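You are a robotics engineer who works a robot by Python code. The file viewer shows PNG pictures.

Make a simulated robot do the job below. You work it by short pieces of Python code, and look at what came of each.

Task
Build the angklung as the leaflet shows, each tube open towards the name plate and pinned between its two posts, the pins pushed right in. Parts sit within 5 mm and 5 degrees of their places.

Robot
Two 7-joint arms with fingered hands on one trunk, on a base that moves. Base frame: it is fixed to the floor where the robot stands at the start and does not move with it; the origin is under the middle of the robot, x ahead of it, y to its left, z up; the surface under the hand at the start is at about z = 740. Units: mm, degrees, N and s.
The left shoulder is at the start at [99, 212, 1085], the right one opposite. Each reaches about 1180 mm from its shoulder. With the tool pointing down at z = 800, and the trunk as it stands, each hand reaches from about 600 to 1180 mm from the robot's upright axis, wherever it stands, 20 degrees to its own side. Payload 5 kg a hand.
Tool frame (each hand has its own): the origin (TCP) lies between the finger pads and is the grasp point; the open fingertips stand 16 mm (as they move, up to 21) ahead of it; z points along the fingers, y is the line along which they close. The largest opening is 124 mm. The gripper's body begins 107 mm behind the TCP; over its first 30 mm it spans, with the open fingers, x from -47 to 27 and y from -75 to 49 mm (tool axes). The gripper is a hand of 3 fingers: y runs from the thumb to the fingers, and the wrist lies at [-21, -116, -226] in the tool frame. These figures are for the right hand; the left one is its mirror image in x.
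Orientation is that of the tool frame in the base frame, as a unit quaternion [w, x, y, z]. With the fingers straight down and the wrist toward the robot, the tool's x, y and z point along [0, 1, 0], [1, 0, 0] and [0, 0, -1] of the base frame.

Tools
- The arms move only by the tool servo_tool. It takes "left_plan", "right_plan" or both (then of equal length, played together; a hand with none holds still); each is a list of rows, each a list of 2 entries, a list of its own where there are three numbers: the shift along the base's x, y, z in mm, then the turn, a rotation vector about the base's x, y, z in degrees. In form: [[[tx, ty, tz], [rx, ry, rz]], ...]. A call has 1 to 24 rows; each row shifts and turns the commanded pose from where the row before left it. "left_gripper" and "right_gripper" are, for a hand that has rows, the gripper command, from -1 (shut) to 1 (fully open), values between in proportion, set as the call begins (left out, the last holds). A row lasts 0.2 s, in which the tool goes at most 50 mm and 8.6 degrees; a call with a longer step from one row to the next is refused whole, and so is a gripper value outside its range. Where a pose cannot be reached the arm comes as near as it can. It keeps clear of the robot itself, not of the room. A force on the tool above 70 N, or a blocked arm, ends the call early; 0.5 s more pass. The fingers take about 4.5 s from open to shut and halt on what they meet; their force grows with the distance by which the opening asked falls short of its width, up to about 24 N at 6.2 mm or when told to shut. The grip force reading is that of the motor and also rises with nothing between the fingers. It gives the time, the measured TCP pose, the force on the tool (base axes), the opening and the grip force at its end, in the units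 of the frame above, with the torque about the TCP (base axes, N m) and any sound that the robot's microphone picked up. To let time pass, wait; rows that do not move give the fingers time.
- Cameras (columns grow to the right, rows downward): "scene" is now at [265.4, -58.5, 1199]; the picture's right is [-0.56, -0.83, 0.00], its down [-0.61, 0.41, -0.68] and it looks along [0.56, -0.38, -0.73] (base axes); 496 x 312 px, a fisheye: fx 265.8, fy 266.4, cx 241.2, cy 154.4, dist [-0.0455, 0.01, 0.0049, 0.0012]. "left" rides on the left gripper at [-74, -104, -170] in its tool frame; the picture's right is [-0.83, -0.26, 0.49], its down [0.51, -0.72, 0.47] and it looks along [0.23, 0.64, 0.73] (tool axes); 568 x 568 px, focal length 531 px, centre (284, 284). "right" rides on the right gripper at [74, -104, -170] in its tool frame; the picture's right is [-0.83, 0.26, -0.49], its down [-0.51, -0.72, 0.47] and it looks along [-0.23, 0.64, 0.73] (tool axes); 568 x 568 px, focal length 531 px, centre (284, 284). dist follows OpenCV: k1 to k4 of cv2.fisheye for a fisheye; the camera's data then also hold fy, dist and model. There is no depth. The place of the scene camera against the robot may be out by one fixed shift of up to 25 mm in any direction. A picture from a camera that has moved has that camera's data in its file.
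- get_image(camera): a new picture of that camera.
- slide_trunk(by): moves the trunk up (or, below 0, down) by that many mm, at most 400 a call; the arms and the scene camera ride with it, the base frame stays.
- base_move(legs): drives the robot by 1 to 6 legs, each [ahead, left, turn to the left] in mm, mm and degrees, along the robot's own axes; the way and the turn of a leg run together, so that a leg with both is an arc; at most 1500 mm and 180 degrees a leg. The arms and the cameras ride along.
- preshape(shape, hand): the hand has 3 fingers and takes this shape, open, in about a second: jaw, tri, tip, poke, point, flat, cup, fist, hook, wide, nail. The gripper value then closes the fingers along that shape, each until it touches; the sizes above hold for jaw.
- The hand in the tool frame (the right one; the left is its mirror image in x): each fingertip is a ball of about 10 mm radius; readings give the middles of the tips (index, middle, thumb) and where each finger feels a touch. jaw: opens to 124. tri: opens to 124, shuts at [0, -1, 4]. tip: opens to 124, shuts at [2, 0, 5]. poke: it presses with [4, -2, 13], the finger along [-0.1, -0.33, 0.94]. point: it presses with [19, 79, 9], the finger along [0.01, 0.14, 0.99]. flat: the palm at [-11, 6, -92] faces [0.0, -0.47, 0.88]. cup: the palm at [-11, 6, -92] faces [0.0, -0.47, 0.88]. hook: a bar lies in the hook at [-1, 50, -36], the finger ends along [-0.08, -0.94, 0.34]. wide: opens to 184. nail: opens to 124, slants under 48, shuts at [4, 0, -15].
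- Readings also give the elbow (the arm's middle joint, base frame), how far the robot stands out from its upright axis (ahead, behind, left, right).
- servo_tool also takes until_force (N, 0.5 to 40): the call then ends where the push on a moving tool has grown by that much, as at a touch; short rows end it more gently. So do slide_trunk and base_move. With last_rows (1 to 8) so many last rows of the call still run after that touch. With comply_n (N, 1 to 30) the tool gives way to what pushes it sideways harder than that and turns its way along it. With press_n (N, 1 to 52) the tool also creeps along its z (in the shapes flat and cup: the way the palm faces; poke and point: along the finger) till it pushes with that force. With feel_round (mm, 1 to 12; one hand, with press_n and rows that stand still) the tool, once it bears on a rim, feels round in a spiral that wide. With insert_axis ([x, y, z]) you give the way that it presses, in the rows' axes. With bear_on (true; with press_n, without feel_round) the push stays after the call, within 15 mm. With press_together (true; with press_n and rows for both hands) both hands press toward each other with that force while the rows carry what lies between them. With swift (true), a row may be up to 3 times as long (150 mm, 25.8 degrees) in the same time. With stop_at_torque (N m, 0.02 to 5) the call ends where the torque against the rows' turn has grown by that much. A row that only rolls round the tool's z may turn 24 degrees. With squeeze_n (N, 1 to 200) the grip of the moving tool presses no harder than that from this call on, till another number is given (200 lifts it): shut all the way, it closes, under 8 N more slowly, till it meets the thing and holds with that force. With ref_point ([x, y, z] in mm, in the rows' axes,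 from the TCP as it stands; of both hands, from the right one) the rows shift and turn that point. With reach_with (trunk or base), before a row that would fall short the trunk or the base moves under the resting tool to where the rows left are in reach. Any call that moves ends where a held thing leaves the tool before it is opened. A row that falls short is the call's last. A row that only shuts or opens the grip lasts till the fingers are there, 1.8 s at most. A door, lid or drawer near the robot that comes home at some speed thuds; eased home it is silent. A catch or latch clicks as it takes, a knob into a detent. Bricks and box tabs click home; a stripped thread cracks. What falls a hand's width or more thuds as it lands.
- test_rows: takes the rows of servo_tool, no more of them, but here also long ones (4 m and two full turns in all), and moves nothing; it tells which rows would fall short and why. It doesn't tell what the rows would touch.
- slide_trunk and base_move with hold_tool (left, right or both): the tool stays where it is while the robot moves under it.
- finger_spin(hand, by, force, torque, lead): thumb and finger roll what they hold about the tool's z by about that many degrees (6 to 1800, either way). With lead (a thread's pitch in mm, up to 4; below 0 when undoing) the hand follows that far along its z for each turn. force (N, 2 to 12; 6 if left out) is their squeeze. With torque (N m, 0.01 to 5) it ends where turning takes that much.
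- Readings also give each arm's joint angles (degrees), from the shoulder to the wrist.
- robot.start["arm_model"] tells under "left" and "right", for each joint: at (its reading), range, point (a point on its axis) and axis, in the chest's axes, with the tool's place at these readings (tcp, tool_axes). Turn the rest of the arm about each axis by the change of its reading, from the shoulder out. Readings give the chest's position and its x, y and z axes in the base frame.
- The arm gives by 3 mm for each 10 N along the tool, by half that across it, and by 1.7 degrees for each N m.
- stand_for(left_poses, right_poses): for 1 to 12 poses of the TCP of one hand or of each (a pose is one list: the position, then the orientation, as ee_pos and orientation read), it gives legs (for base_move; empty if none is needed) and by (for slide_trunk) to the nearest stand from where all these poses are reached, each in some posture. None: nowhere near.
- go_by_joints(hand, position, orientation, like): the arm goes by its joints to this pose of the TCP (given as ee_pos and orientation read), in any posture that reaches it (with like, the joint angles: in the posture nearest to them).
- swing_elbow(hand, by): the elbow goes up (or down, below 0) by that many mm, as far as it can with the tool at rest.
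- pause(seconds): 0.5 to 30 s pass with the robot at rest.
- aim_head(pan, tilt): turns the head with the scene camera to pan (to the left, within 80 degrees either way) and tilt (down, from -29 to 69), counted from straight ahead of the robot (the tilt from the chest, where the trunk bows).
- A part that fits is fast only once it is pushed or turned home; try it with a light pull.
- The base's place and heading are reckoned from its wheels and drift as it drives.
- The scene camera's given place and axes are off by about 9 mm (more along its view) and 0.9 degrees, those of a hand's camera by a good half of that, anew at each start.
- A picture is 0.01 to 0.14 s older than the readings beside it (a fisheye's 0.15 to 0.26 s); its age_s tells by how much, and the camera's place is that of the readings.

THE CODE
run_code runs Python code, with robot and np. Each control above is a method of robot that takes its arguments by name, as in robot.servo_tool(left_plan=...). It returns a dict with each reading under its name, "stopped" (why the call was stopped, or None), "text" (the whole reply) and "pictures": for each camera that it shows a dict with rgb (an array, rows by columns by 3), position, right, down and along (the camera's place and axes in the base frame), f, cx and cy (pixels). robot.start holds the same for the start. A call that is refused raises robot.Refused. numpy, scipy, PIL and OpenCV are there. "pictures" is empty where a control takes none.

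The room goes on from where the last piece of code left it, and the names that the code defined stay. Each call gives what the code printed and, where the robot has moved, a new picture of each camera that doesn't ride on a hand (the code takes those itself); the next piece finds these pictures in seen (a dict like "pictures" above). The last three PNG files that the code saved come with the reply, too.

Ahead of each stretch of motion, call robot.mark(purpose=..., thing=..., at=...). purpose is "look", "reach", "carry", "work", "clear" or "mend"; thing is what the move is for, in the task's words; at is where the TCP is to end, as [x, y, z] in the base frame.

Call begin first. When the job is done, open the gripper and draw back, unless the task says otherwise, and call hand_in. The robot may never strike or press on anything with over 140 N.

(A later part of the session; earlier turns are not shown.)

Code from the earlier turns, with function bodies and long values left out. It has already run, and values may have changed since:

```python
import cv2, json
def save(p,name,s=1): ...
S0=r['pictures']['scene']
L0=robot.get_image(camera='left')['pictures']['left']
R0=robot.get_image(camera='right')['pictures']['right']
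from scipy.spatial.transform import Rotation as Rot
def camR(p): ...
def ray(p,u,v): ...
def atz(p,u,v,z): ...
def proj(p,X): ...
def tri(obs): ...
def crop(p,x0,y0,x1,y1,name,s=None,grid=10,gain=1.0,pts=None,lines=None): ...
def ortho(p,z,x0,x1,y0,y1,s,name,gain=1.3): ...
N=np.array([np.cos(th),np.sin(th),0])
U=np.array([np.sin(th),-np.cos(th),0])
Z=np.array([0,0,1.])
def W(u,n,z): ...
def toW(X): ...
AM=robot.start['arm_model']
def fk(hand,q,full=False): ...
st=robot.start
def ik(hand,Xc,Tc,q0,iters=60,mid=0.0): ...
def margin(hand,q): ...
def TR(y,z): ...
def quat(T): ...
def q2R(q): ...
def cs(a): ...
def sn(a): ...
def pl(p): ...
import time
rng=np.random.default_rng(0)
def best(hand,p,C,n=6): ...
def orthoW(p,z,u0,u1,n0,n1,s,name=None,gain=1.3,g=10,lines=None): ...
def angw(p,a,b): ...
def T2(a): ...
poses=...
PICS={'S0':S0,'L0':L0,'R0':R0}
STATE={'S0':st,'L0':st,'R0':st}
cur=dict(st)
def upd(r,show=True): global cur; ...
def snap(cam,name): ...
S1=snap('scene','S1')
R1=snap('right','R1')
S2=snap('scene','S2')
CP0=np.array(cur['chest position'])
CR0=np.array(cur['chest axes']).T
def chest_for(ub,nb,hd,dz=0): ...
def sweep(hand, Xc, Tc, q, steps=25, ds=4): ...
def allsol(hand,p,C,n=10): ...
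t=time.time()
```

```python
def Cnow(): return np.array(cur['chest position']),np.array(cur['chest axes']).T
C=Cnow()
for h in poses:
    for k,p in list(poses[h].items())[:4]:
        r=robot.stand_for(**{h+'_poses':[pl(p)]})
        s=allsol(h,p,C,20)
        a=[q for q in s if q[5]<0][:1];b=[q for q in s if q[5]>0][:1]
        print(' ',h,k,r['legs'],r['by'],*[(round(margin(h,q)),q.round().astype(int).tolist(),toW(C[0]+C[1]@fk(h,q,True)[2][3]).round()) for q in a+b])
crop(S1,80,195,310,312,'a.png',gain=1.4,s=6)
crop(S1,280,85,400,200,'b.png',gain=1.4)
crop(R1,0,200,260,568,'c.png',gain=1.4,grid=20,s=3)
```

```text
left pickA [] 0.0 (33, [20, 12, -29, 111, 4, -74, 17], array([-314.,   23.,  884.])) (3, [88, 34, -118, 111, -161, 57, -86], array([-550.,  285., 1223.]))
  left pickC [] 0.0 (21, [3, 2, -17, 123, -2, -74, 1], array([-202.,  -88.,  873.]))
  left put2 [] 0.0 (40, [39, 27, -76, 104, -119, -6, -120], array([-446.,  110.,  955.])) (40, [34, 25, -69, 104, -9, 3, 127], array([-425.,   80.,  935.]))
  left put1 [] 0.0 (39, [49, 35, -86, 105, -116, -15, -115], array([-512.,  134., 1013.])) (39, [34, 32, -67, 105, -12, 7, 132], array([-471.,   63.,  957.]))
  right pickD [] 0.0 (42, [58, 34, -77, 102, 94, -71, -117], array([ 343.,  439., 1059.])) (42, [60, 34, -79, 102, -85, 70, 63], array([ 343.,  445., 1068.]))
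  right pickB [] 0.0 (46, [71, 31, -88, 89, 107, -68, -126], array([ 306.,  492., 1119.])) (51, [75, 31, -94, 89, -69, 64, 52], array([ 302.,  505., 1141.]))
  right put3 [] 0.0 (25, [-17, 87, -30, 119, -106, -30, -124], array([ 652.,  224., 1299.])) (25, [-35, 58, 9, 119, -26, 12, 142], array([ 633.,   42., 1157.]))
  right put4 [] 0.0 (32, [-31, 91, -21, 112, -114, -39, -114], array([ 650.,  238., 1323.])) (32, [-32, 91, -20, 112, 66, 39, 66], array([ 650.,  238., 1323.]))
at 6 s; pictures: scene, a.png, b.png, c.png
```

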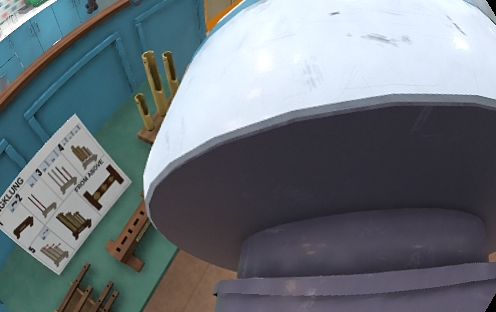

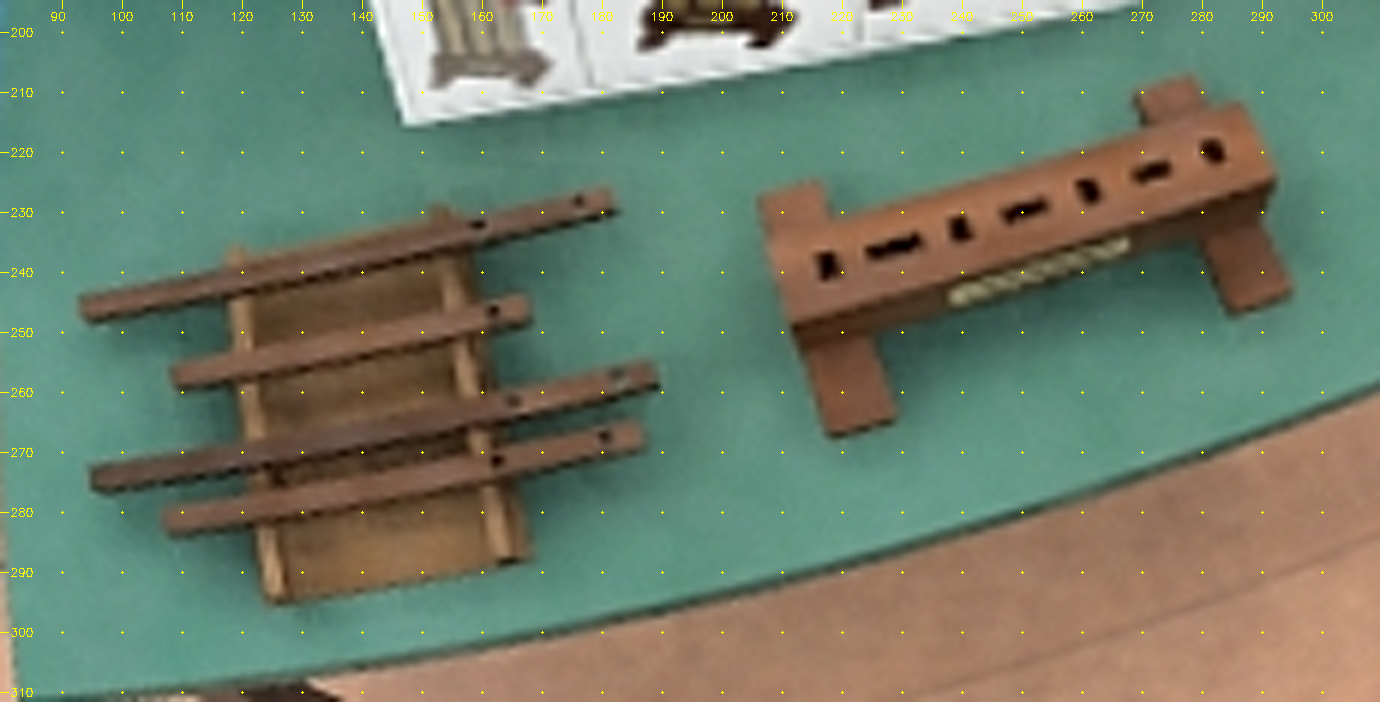

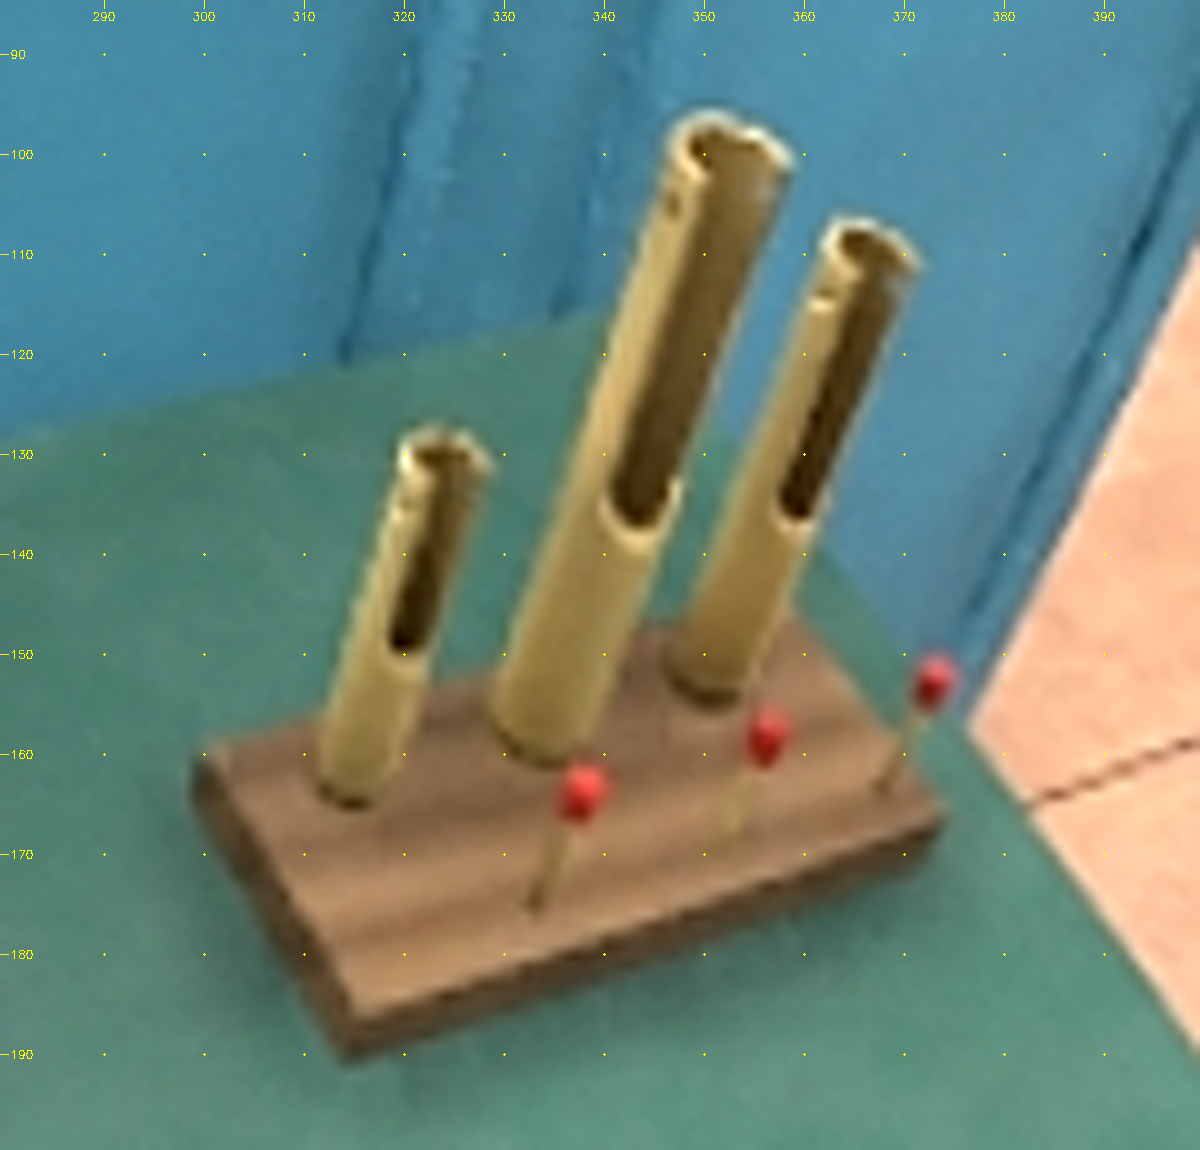

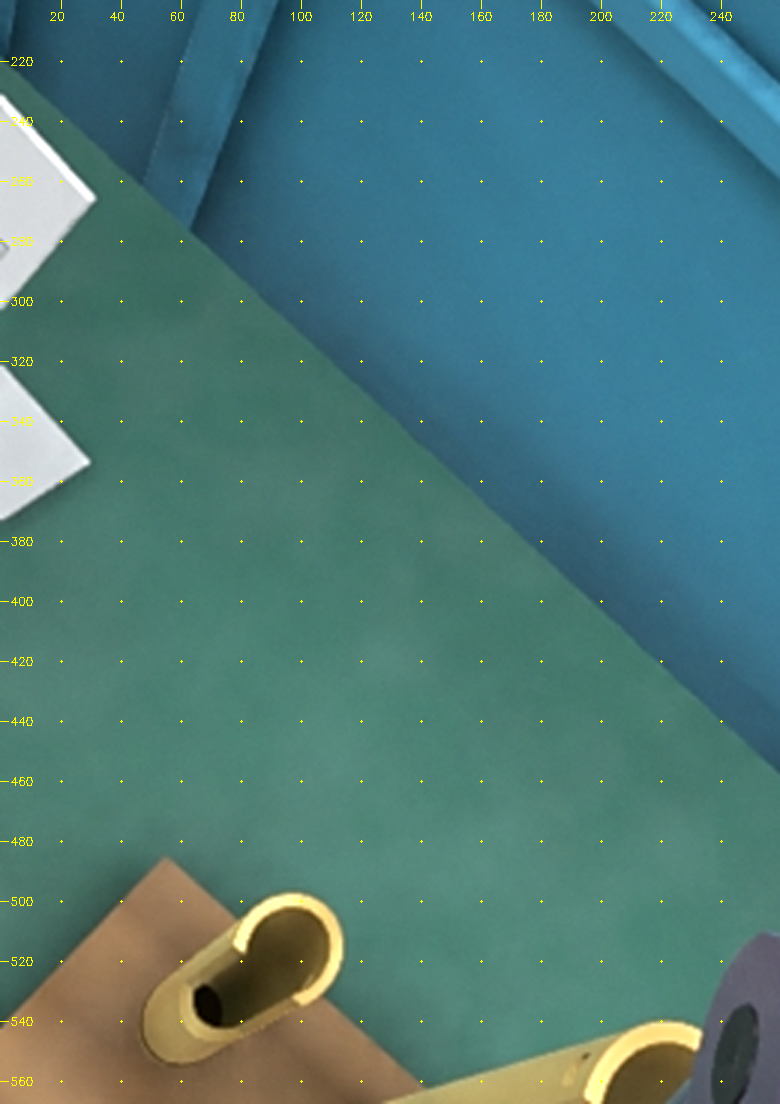

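```python
from scipy.spatial.transform import Slerp
from scipy.interpolate import PchipInterpolator, CubicSpline
def pose(h): return np.array(cur[h+'_ee_pos'],float),q2R(cur[h+'_orientation'])
def rv(A,B): return np.degrees(Rot.from_matrix(B@A.T).as_rotvec())
def Rv(v): return Rot.from_rotvec(np.radians(np.array(v,float))).as_matrix()
def dense(wps,vmax=45,wmax=8,smooth=1.2):
    P=[wps[0][0]];T=[wps[0][1]]
    for (p0,R0_),(p1,R1_) in zip(wps[:-1],wps[1:]):
        w=rv(R0_,R1_);n=max(1,int(np.ceil(20*max(np.linalg.norm(p1-p0)/vmax,np.linalg.norm(w)/wmax))))
        for i in range(1,n+1): P.append(p0+(p1-p0)*i/n);T.append(Rv(w*i/n)@R0_)
    P=np.array(P);Q=Rot.from_matrix(np.array(T)).as_quat()
    for i in range(1,len(Q)):
        if Q[i]@Q[i-1]<0:Q[i]*=-1
    k=max(1,int(20*smooth));X=np.hstack([P,Q]);X=np.vstack([np.repeat(X[:1],k-1,0),X,np.repeat(X[-1:],k-1,0)])
    X=np.stack([np.convolve(X[:,j],np.ones(k)/k,'valid') for j in range(7)],1)
    return X
def sample(X,n=None):
    if n is None: n=max(1,int(np.ceil((len(X)-1)/20)))
    t=np.linspace(0,len(X)-1,n+1);Y=np.stack([np.interp(t,np.arange(len(X)),X[:,j]) for j in range(7)],1)
    return [(y[:3],Rot.from_quat(y[3:]).as_matrix()) for y in Y]
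def rows(ps): return [[(b[0]-a[0]).round(3).tolist(),rv(a[1],b[1]).round(3).tolist()] for a,b in zip(ps[:-1],ps[1:])]
def path(h,wps,n=None,start=None,**k): return sample(dense([start or pose(h)]+list(wps),**k),n)
def brief(h):
    p,T=pose(h)
    print(h,'W',toW(p),'F',toW(cur[h+'_wrist_force']).round(1),'M',toW(cur[h+'_moment']),'w',cur[h+'_grip_width'],'gf',cur[h+'_gripper_force'],'stop',cur['stopped'])
    print('   q',cur[h+'_joint angles'],'elbow',toW(cur[h+'_elbow']).round(),'tips',cur[h+'_fingertips'],'chest',cur['chest position'])
    std=('clock','left_ee','left_ori','left_wrist','left_mom','left_grip','left_shape','left_fingertips','left_joint','left_elbow','right_ee','right_ori','right_wrist','right_mom','right_grip','right_shape','right_fingertips','right_joint','right_elbow','trunk travel','robot x','stands out','chest','head pan')
    for l in cur['text'].split('\n'):
        if l.strip() and not l.startswith(std): print('   >',l)
def gv(w): return float(np.clip(w/62-1,-1,1))
def go(h,wps,grip=None,vmax=45,wmax=8,smooth=1.2,n=None,tail=0,quiet=False,**kw):
    rs=rows(path(h,wps,n=n,vmax=vmax,wmax=wmax,smooth=smooth))+[[[0,0,0],[0,0,0]]]*tail
    while rs:
        a={h+'_plan':rs[:24]};rs=rs[24:]
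        if grip is not None: a[h+'_gripper']=grip
        r=upd(robot.servo_tool(**a,**kw),False)
        if r['stopped']: break
    if not quiet: brief(h)
    return r
CAM={}
for h,p in(('left',L0),('right',R0)):
    T=q2R(st[h+'_orientation']);CAM[h]=(T.T@(p['position']-np.array(st[h+'_ee_pos'])),T.T@camR(p))
def vcam(h,ps):
    R=ps[1]@CAM[h][1];return dict(position=ps[0]+ps[1]@CAM[h][0],right=R[:,0],down=R[:,1],along=R[:,2],f=531.4,cx=284,cy=284)
def yawT(a): return TR(N*cs(a)-U*sn(a),-Z)
def simq(h,ps,q=None):
    C=Cnow();q=np.array(cur[h+'_joint angles']) if q is None else q;out=[]
    for p in ps:
        q,e=ik(h,C[1].T@(p[0]-C[0]),C[1].T@p[1],q);out.append((q,e,toW(C[0]+C[1]@fk(h,q,True)[2][3])))
    return out
Lobs=(W(-400,490,900),yawT(-55))
print(proj(vcam('left',Lobs),[W(-165,435,780),W(-30,455,780),W(-30,550,780),W(66,485,790),W(265,485,790)]))
Ra=(W(300,470,960),yawT(75));Rb=(W(60,470,930),yawT(125));Rc=(W(-165,425,870),yawT(180))
for R_ in(Ra,Rb,Rc): print(proj(vcam('right',R_),[W(-165,435,780),W(-100,455,780),W(-30,455,780),W(-30,550,780),W(66,485,790),W(132,485,790),W(265,485,790)]).round().tolist())
pr=path('right',[(W(380,560,1180),yawT(45)),Ra,Rb,Rc],n=24);plf=path('left',[(W(-280,590,1030),yawT(-15)),Lobs],n=24)
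print(robot.test_rows(left_plan=rows(plf),right_plan=rows(pr)))
for q,e,el in simq('right',pr)[::3]:print(q.round(),round(e),el.round())
print(CAM)
```

```text
[[ 526.35  125.76]
 [ 513.37   -0.4 ]
 [ 399.22   31.41]
 [ 485.14  -73.25]
 [ 507.42 -192.85]]
[[196.0, 39.0], [206.0, 83.0], [197.0, 128.0], [282.0, 166.0], [219.0, 206.0], [210.0, 267.0], [187.0, 427.0]]
[[360.0, 301.0], [325.0, 348.0], [262.0, 385.0], [335.0, 505.0], [177.0, 495.0], [67.0, 571.0], [-325.0, 838.0]]
[[199.0, 464.0], [58.0, 443.0], [-96.0, 370.0], [-320.0, 626.0], [-454.0, 297.0], [-708.0, 186.0], [-1406.0, -119.0]]
{'stopped': None, 'text': 'every row is in reach\nleft fingertips at the last pose, as now bent (base frame): [[595.0, 180.0, 896.0], [619.0, 187.0, 895.0], [557.0, 318.0, 898.0]]\nright fingertips at the last pose, as now bent (base frame): [[384.0, 52.0, 867.0], [390.0, 77.0, 866.0], [524.0, 22.0, 869.0]]', 'every row is in reach': '', 'left fingertips at the last pose, as now bent (base frame)': [[595.0, 180.0, 896.0], [619.0, 187.0, 895.0], [557.0, 318.0, 898.0]], 'right fingertips at the last pose, as now bent (base frame)': [[384.0, 52.0, 867.0], [390.0, 77.0, 866.0], [524.0, 22.0, 869.0]], 'pictures': {}}
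[ 12. 147. -40. 108.  12.  24. 119.] 0 [ 455.  204. 1736.]
[ 19. 142. -41. 118.   5.  23. 107.] 0 [ 500.  168. 1711.]
[ 20. 133. -42. 127.  -3.  21.  95.] 0 [ 552.  180. 1657.]
[ 11. 121. -41. 129. -13.  16.  85.] 0 [ 592.  238. 1573.]
[-15. 118. -16. 129. -24.  17.  84.] 0 [ 567.  333. 1526.]
[-39. 129.  12. 125. -27.  22.  81.] 0 [ 475.  443. 1507.]
[-52. 143.  28. 119. -28.  29.  76.] 0 [ 354.  519. 1483.]
[-66. 147.  49. 110. -48.  47.  83.] 40 [ 310.  549. 1401.]
[-66. 147.  56. 104. -51.  57.  76.] 167 [ 308.  549. 1404.]
{'left': (array([ -73.6, -102. , -170.5]), array([[-0.83,  0.51,  0.23],
       [-0.26, -0.72,  0.64],
       [ 0.49,  0.47,  0.73]])), 'right': (array([  73.24, -104.96, -169.45]), array([[-0.83, -0.51, -0.23],
       [ 0.26, -0.72,  0.64],
       [-0.49,  0.47,  0.73]]))}
at 6 s; pictures: scene
```

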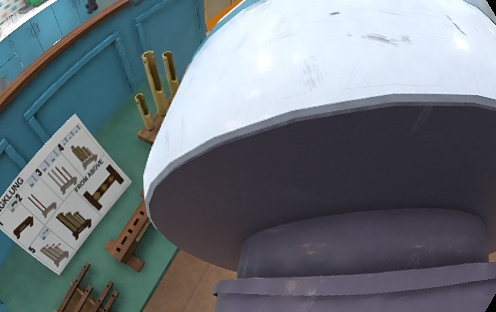

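```python
def mark(p,t,at): robot.mark(purpose=p,thing=t,at=[float(x) for x in at])
def go2(lw,rw,lg=None,rg=None,**kw):
    a=dense([pose('left')]+lw);b=dense([pose('right')]+rw);n=int(np.ceil((max(len(a),len(b))-1)/20))
    A=rows(sample(a,n));B=rows(sample(b,n))
    while A:
        d=dict(left_plan=A[:24],right_plan=B[:24]);A=A[24:];B=B[24:]
        if lg is not None:d['left_gripper']=lg
        if rg is not None:d['right_gripper']=rg
        r=upd(robot.servo_tool(**d,**kw),False)
        if r['stopped']:break
    brief('left');brief('right');return r
mark('reach','middle-length post',W(-165,425,780))
upd(robot.aim_head(pan=-18,tilt=48),False)
r=go2([(W(-310,530,1000),yawT(-30))],[(W(380,550,1150),yawT(45)),(W(280,470,960),yawT(75))],gv(60),gv(60))
print(r['text'])
S3=snap('scene','S3');R2=snap('right','R2');L2=snap('left','L2')
save(S3,'a.png',2.5);save(R2,'b.png',2);save(L2,'c.png',2)
for k in ('L0','L1','L2','R0','R1','R2'):
    h='left' if k[0]=='L' else 'right';s=STATE[k];p=PICS[k];T=q2R(s[h+'_orientation']);print(k,T.T@(p['position']-np.array(s[h+'_ee_pos'])),rv(CAM[h][1],T.T@camR(p)),p['age_s'])
```

```text
left W [-309.02  529.85 1000.6 ] F [-0.4 -0.  -0.2] M [ 0.01  0.01 -0.03] w 59.8 gf 0.1 stop None
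   q [77.9, 60.3, -76.2, 121.0, 64.5, -53.3, 16.9] elbow [-661.   95. 1244.] tips [[-7.7, 39.6, 4.9], [15.0, 39.4, 4.7], [0.0, -40.8, 2.9]] chest [8.7, -1.2, 1355.2]
   > left joints allow a turn about the tool's z of: [190.0, -140.0]
   > right joints allow a turn about the tool's z of: [50.0, -220.0]
right W [281.43 467.9  956.7 ] F [-0.2 -0.1  0.6] M [0.01 0.03 0.  ] w 59.8 gf 0.0 stop None
   q [2.3, 115.5, -34.1, 129.8, -25.8, 12.8, 90.6] elbow [ 599.  271. 1528.] tips [[8.1, 38.4, 4.5], [-14.8, 40.2, 4.9], [0.0, -41.6, 2.6]] chest [8.7, -1.2, 1355.2]
   > left joints allow a turn about the tool's z of: [190.0, -140.0]
   > right joints allow a turn about the tool's z of: [50.0, -220.0]
clock: 10.5
left_ee_pos: [594.5, 151.0, 1000.6]
left_orientation: [-0.002, 0.926, 0.376, 0.002]
left_wrist_force: [0.1, 0.4, -0.2]
left_moment: [0.01, -0.01, -0.03]
left_grip_width: 59.8
left_gripper_force: 0.1
left_shape: jaw
left_fingertips: [[-7.7, 39.6, 4.9], [15.0, 39.4, 4.7], [0.0, -40.8, 2.9]]
left_joint angles: [77.9, 60.3, -76.2, 121.0, 64.5, -53.3, 16.9]
left_elbow: [273.8, 608.7, 1243.9]
right_ee_pos: [372.2, -399.5, 956.7]
right_orientation: [0.001, 0.266, 0.964, 0.001]
right_wrist_force: [0.0, 0.2, 0.6]
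right_moment: [0.03, -0.02, 0.0]
right_grip_width: 59.8
right_gripper_force: 0.0
right_shape: jaw
right_fingertips: [[8.1, 38.4, 4.5], [-14.8, 40.2, 4.9], [0.0, -41.6, 2.6]]
right_joint angles: [2.3, 115.5, -34.1, 129.8, -25.8, 12.8, 90.6]
right_elbow: [94.8, -650.8, 1528.0]
left joints allow a turn about the tool's z of: [190.0, -140.0]
right joints allow a turn about the tool's z of: [50.0, -220.0]
trunk travel left (down, up): [-534.0, 30.0]
robot x, y, heading: [0.9, 1.0, 0.2]
stands out: [672.0, 260.0, 694.0, 743.0]
chest position: [8.7, -1.2, 1355.2]
chest axes: [[0.9722, -0.0001, -0.234], [0.0002, 1.0, 0.0003], [0.234, -0.0004, 0.9722]]
head pan, tilt: [-18.1, 48.1]
L0 [ -73.6 -102.  -170.5] [-0.  0. -0.] 0.024
L1 [ -73.74 -103.14 -170.35] [0.01 0.14 0.05] 0.035
L2 [ -72.82 -103.16 -169.96] [-0.09  0.08  0.14] 0.037
R0 [  73.24 -104.96 -169.45] [-0. -0. -0.] 0.026
R1 [  72.48 -104.98 -171.  ] [-0.01  0.06  0.09] 0.037
R2 [  71.86 -104.5  -171.66] [-0.09  0.15  0.06] 0.039
at 10 s; pictures: scene, a.png, b.png, c.png
```

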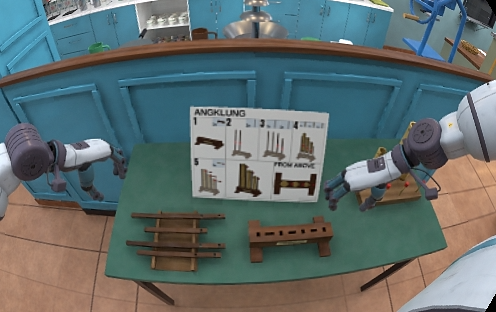

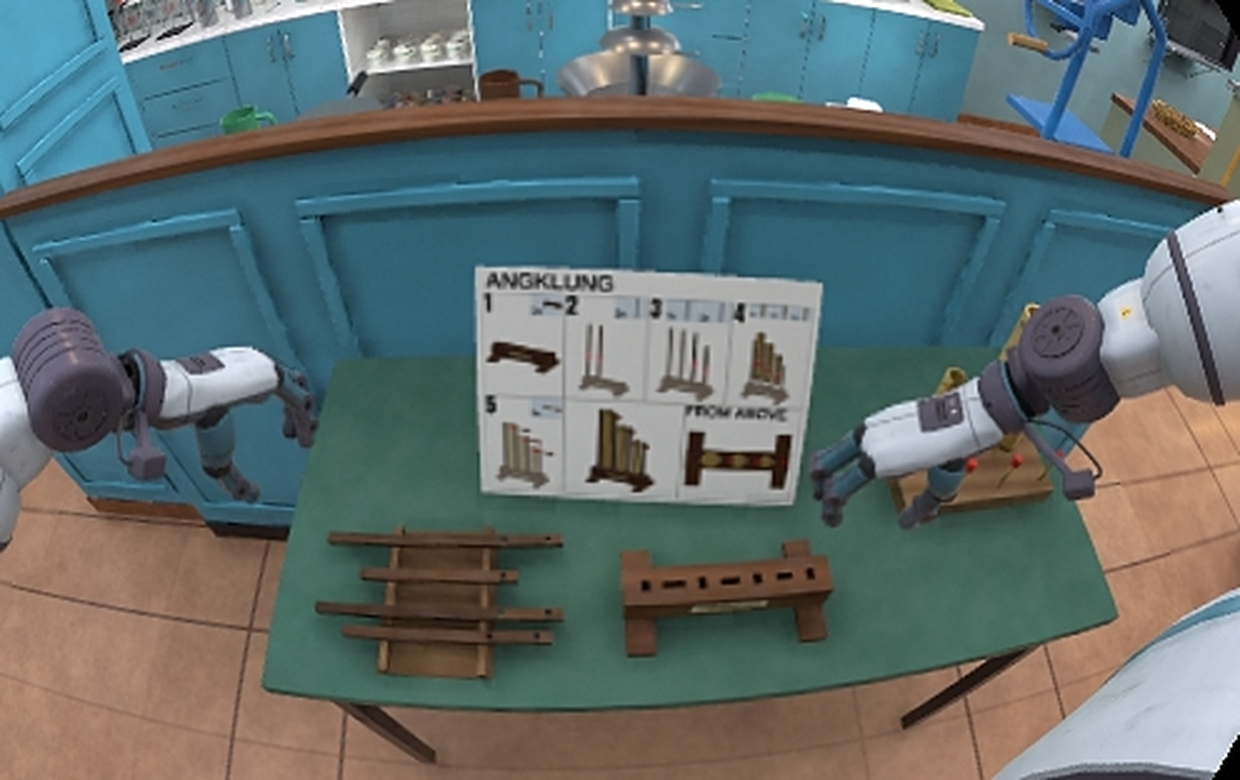

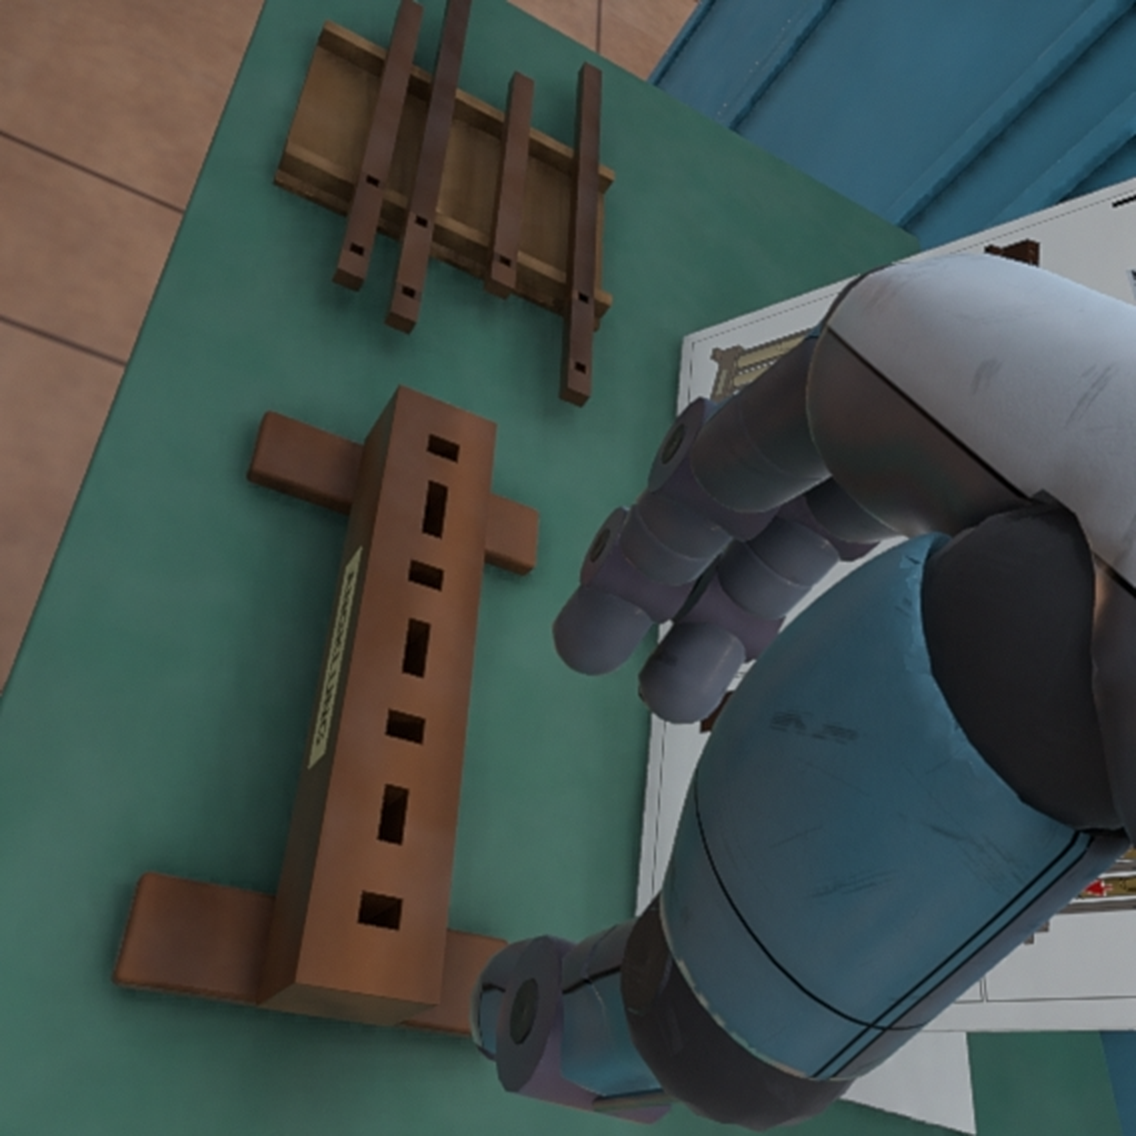

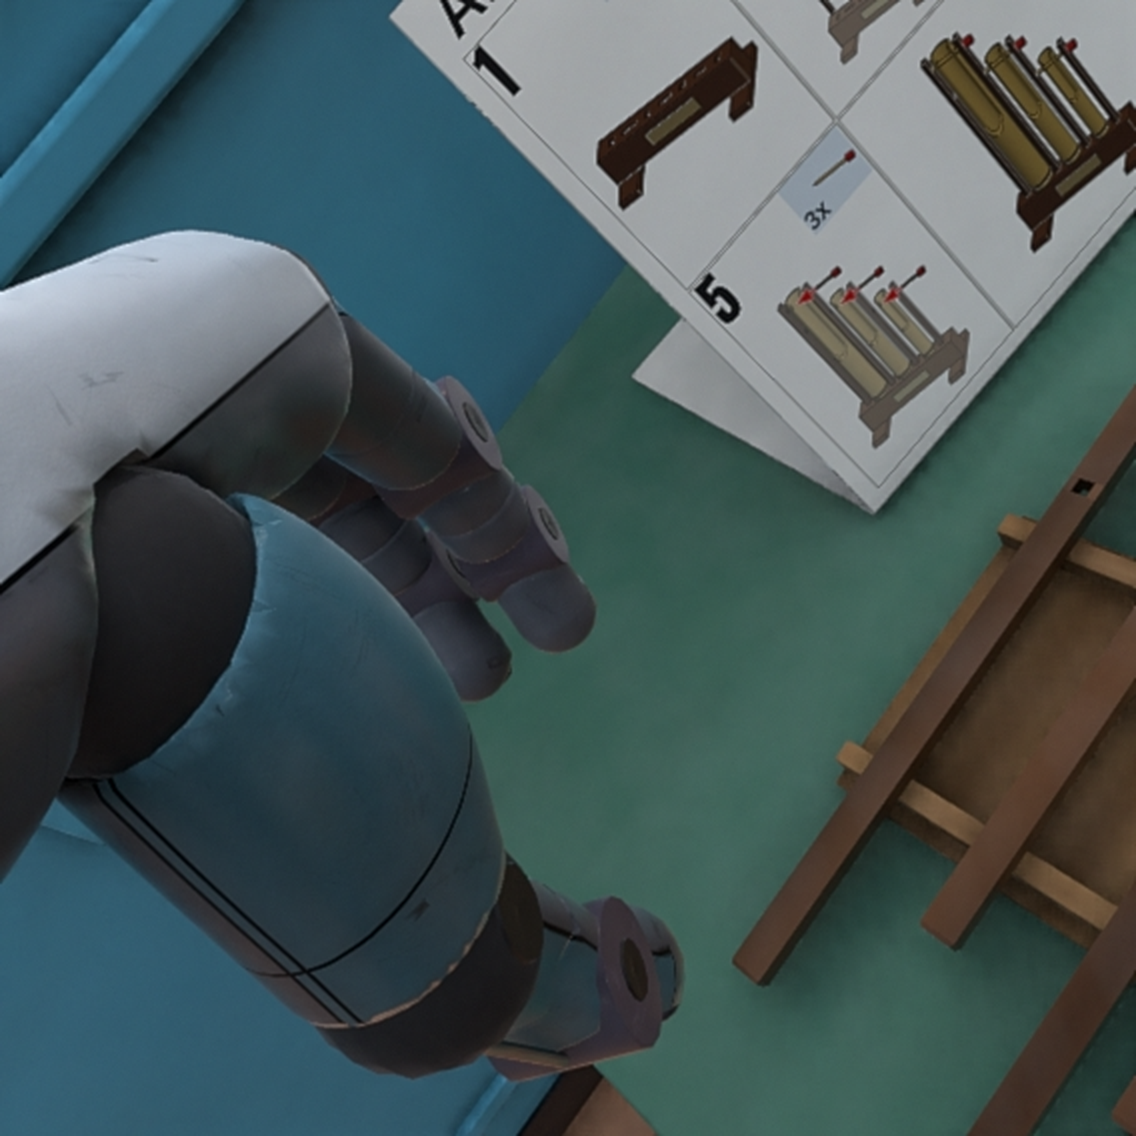

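```python
Lobs=(W(-385,460,905),yawT(-62))
print(proj(vcam('left',Lobs),[W(-165,435,780),W(-30,455,780),W(-30,550,780),W(-320,455,780),W(-285,425,780)]))
Rb=(W(80,455,925),yawT(120))
print(proj(vcam('right',Rb),[W(-165,435,780),W(-100,455,780),W(-30,455,780),W(-30,550,780),W(66,485,790),W(132,485,790),W(265,485,790)]).round().tolist())
r=go2([Lobs],[Rb],gv(30),gv(30))
S4=snap('scene','S4');R3=snap('right','R3');L3=snap('left','L3')
save(R3,'b.png',2);save(L3,'c.png',2)
```

```text
[[440.89 157.8 ]
 [421.55  43.22]
 [323.18  76.76]
 [401.7  358.88]
 [452.31 303.64]]
[[370.0, 287.0], [343.0, 336.0], [289.0, 378.0], [367.0, 488.0], [223.0, 493.0], [129.0, 576.0], [-201.0, 868.0]]
left W [-384.09  460.78  903.6 ] F [0.8 1.2 0.2] M [ 0.02 -0.    0.01] w 31.8 gf 0.0 stop None
   q [72.4, 66.9, -80.4, 110.5, 99.1, -47.6, -47.0] elbow [-674.   36. 1243.] tips [[-8.3, 24.0, 4.5], [16.7, 25.1, 4.2], [0.1, -26.4, 2.9]] chest [8.4, -1.1, 1355.6]
   > left joints allow a turn about the tool's z of: [160.0, -180.0]
   > right joints allow a turn about the tool's z of: [80.0, -210.0]
right W [ 78.63 457.91 929.3 ] F [ 0.1 -0.7  0.9] M [0.   0.02 0.  ] w 30.9 gf 0.1 stop None
   q [-46.7, 130.5, 21.5, 124.7, -37.7, 24.0, 89.5] elbow [ 456.  470. 1482.] tips [[7.6, 24.3, 4.8], [-15.3, 23.6, 5.0], [-0.3, -25.8, 2.6]] chest [8.4, -1.1, 1355.6]
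   > left joints allow a turn about the tool's z of: [160.0, -180.0]
   > right joints allow a turn about the tool's z of: [80.0, -210.0]
at 12 s; pictures: scene, b.png, c.png
```

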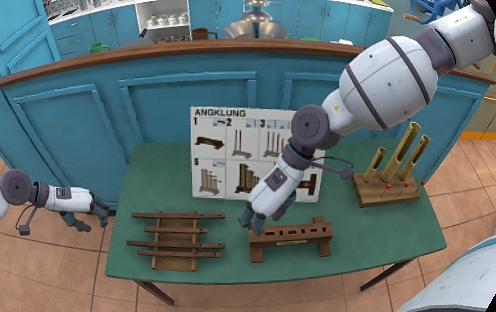

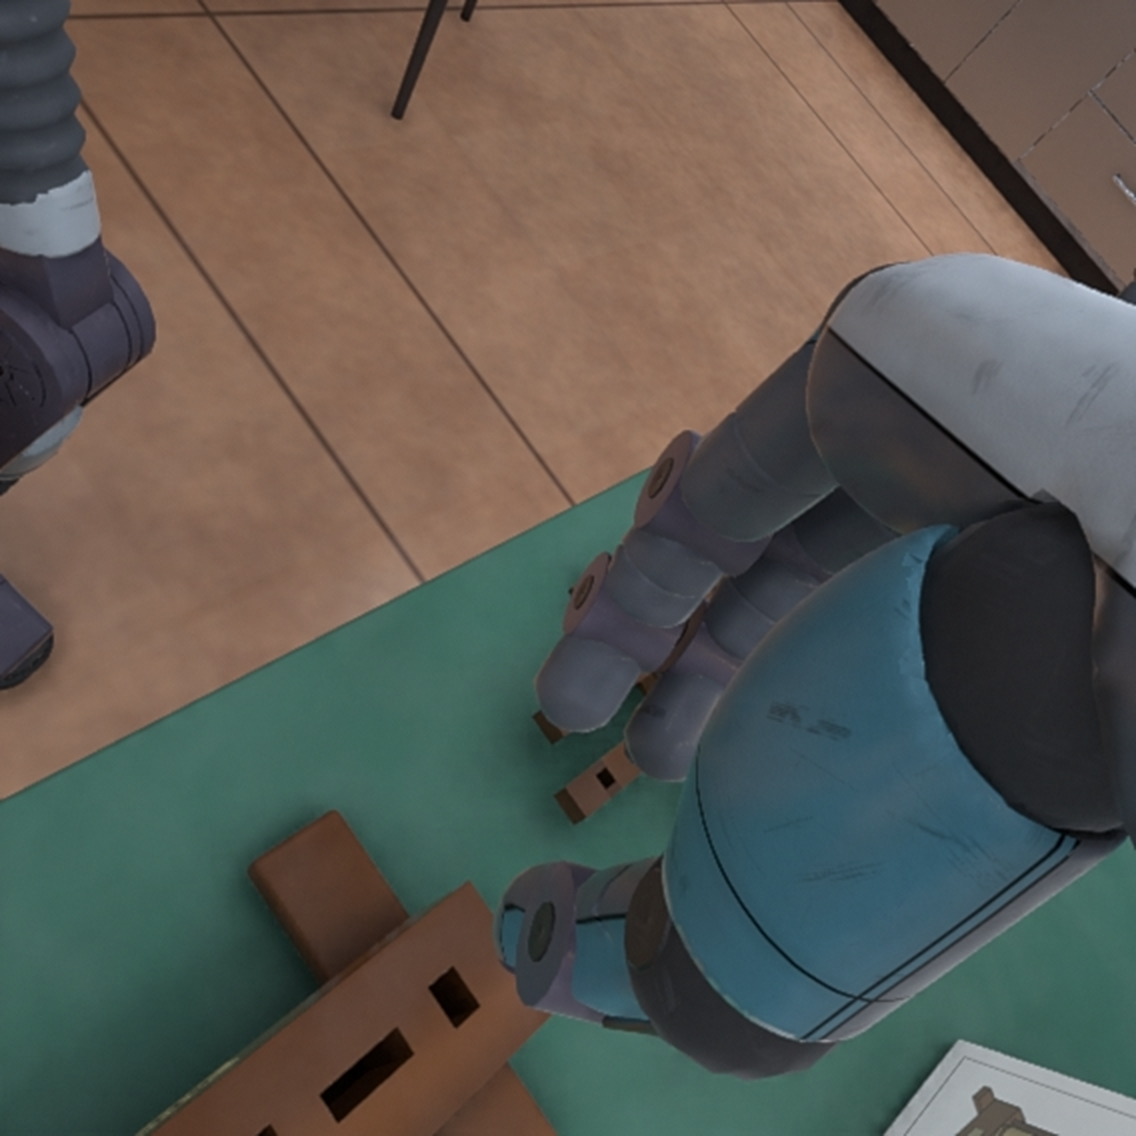

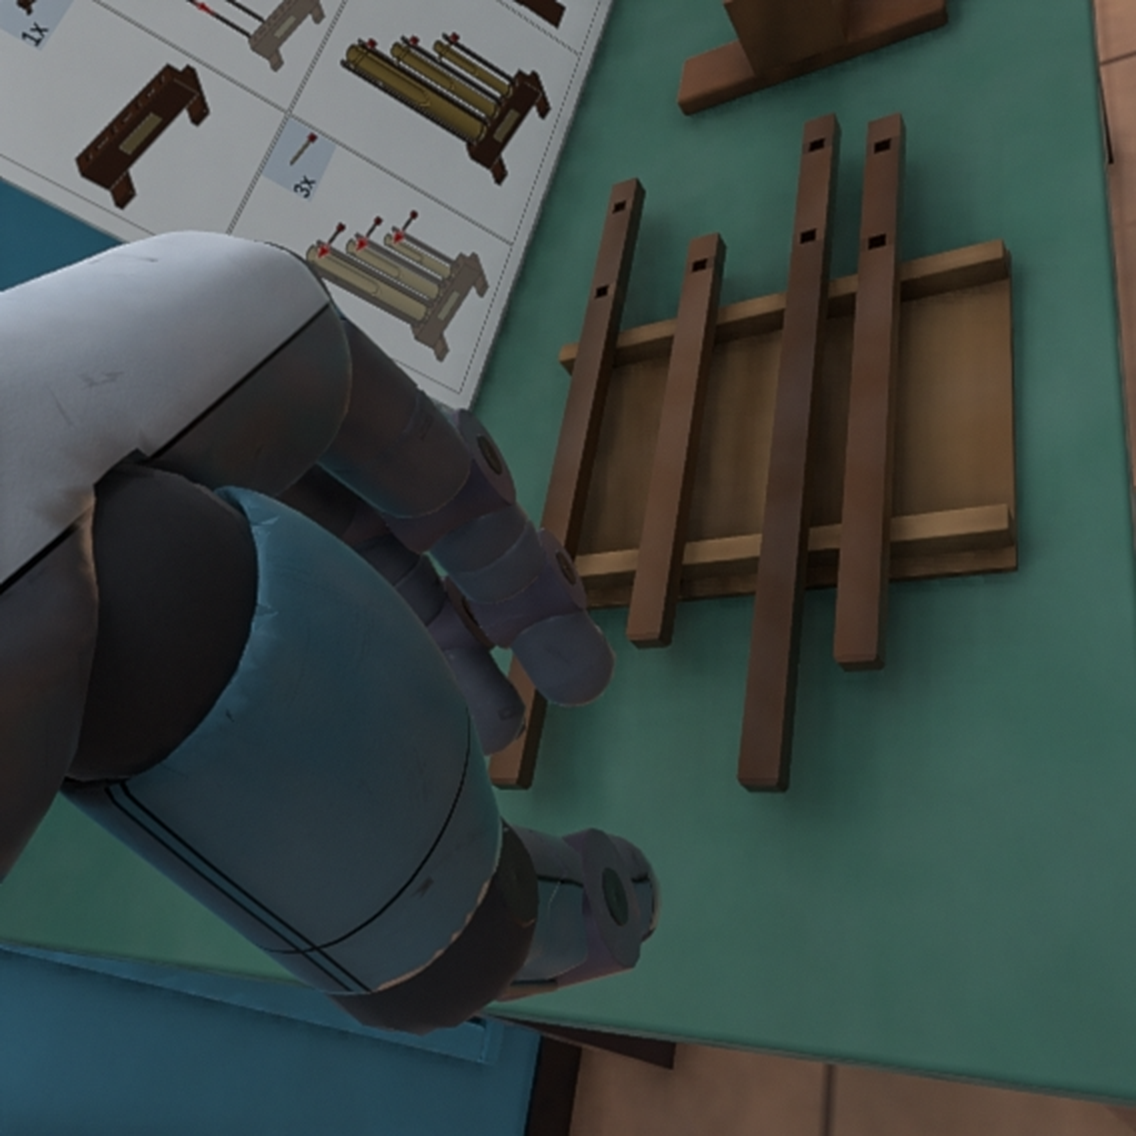

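```python
for h,k in(('right','R3'),('left','L3')):
    old=PICS[k];p=snap(h,k+'b')
    print(p['position']-old['position'],rv(camR(old),camR(p)))
    for q in(old,p):
        T=q2R(cur[h+'_orientation']);print(k,T.T@(q['position']-np.array(cur[h+'_ee_pos'])),rv(CAM[h][1],T.T@camR(q)),q['age_s'])
    a=cv2.cvtColor(old['rgb'],cv2.COLOR_RGB2GRAY).astype(np.float32);b=cv2.cvtColor(p['rgb'],cv2.COLOR_RGB2GRAY).astype(np.float32)
    sl=(slice(380,568),slice(60,240)) if h=='right' else (slice(0,400),slice(330,560))
    print(cv2.phaseCorrelate(a[sl],b[sl]),np.std(a-b))
crop(R2,150,180,290,320,'a.png',gain=1.8,s=8)
crop(R2,110,330,290,530,'b.png',gain=1.8,s=6)
crop(R2,150,20,320,215,'c.png',gain=2,s=6)
```

```text
[0. 0. 0.] [ 0. -0. -0.]
R3 [  74.57 -104.33 -169.65] [-0.1   0.15  0.13] 0.043
R3 [  74.57 -104.33 -169.65] [-0.1   0.15  0.13] 0.043
((0.0068459421492548245, 0.01602155031332586), 1.0345304798196864) 2.320754
[0. 0. 0.] [ 0.  0. -0.]
L3 [ -73.   -104.55 -171.96] [-0.03  0.18  0.11] 0.041
L3 [ -73.   -104.55 -171.96] [-0.03  0.18  0.11] 0.041
((-0.007790497439813748, 0.01728002478705548), 0.9676746296882629) 1.2262855
at 12 s; pictures: a.png, b.png, c.png
```

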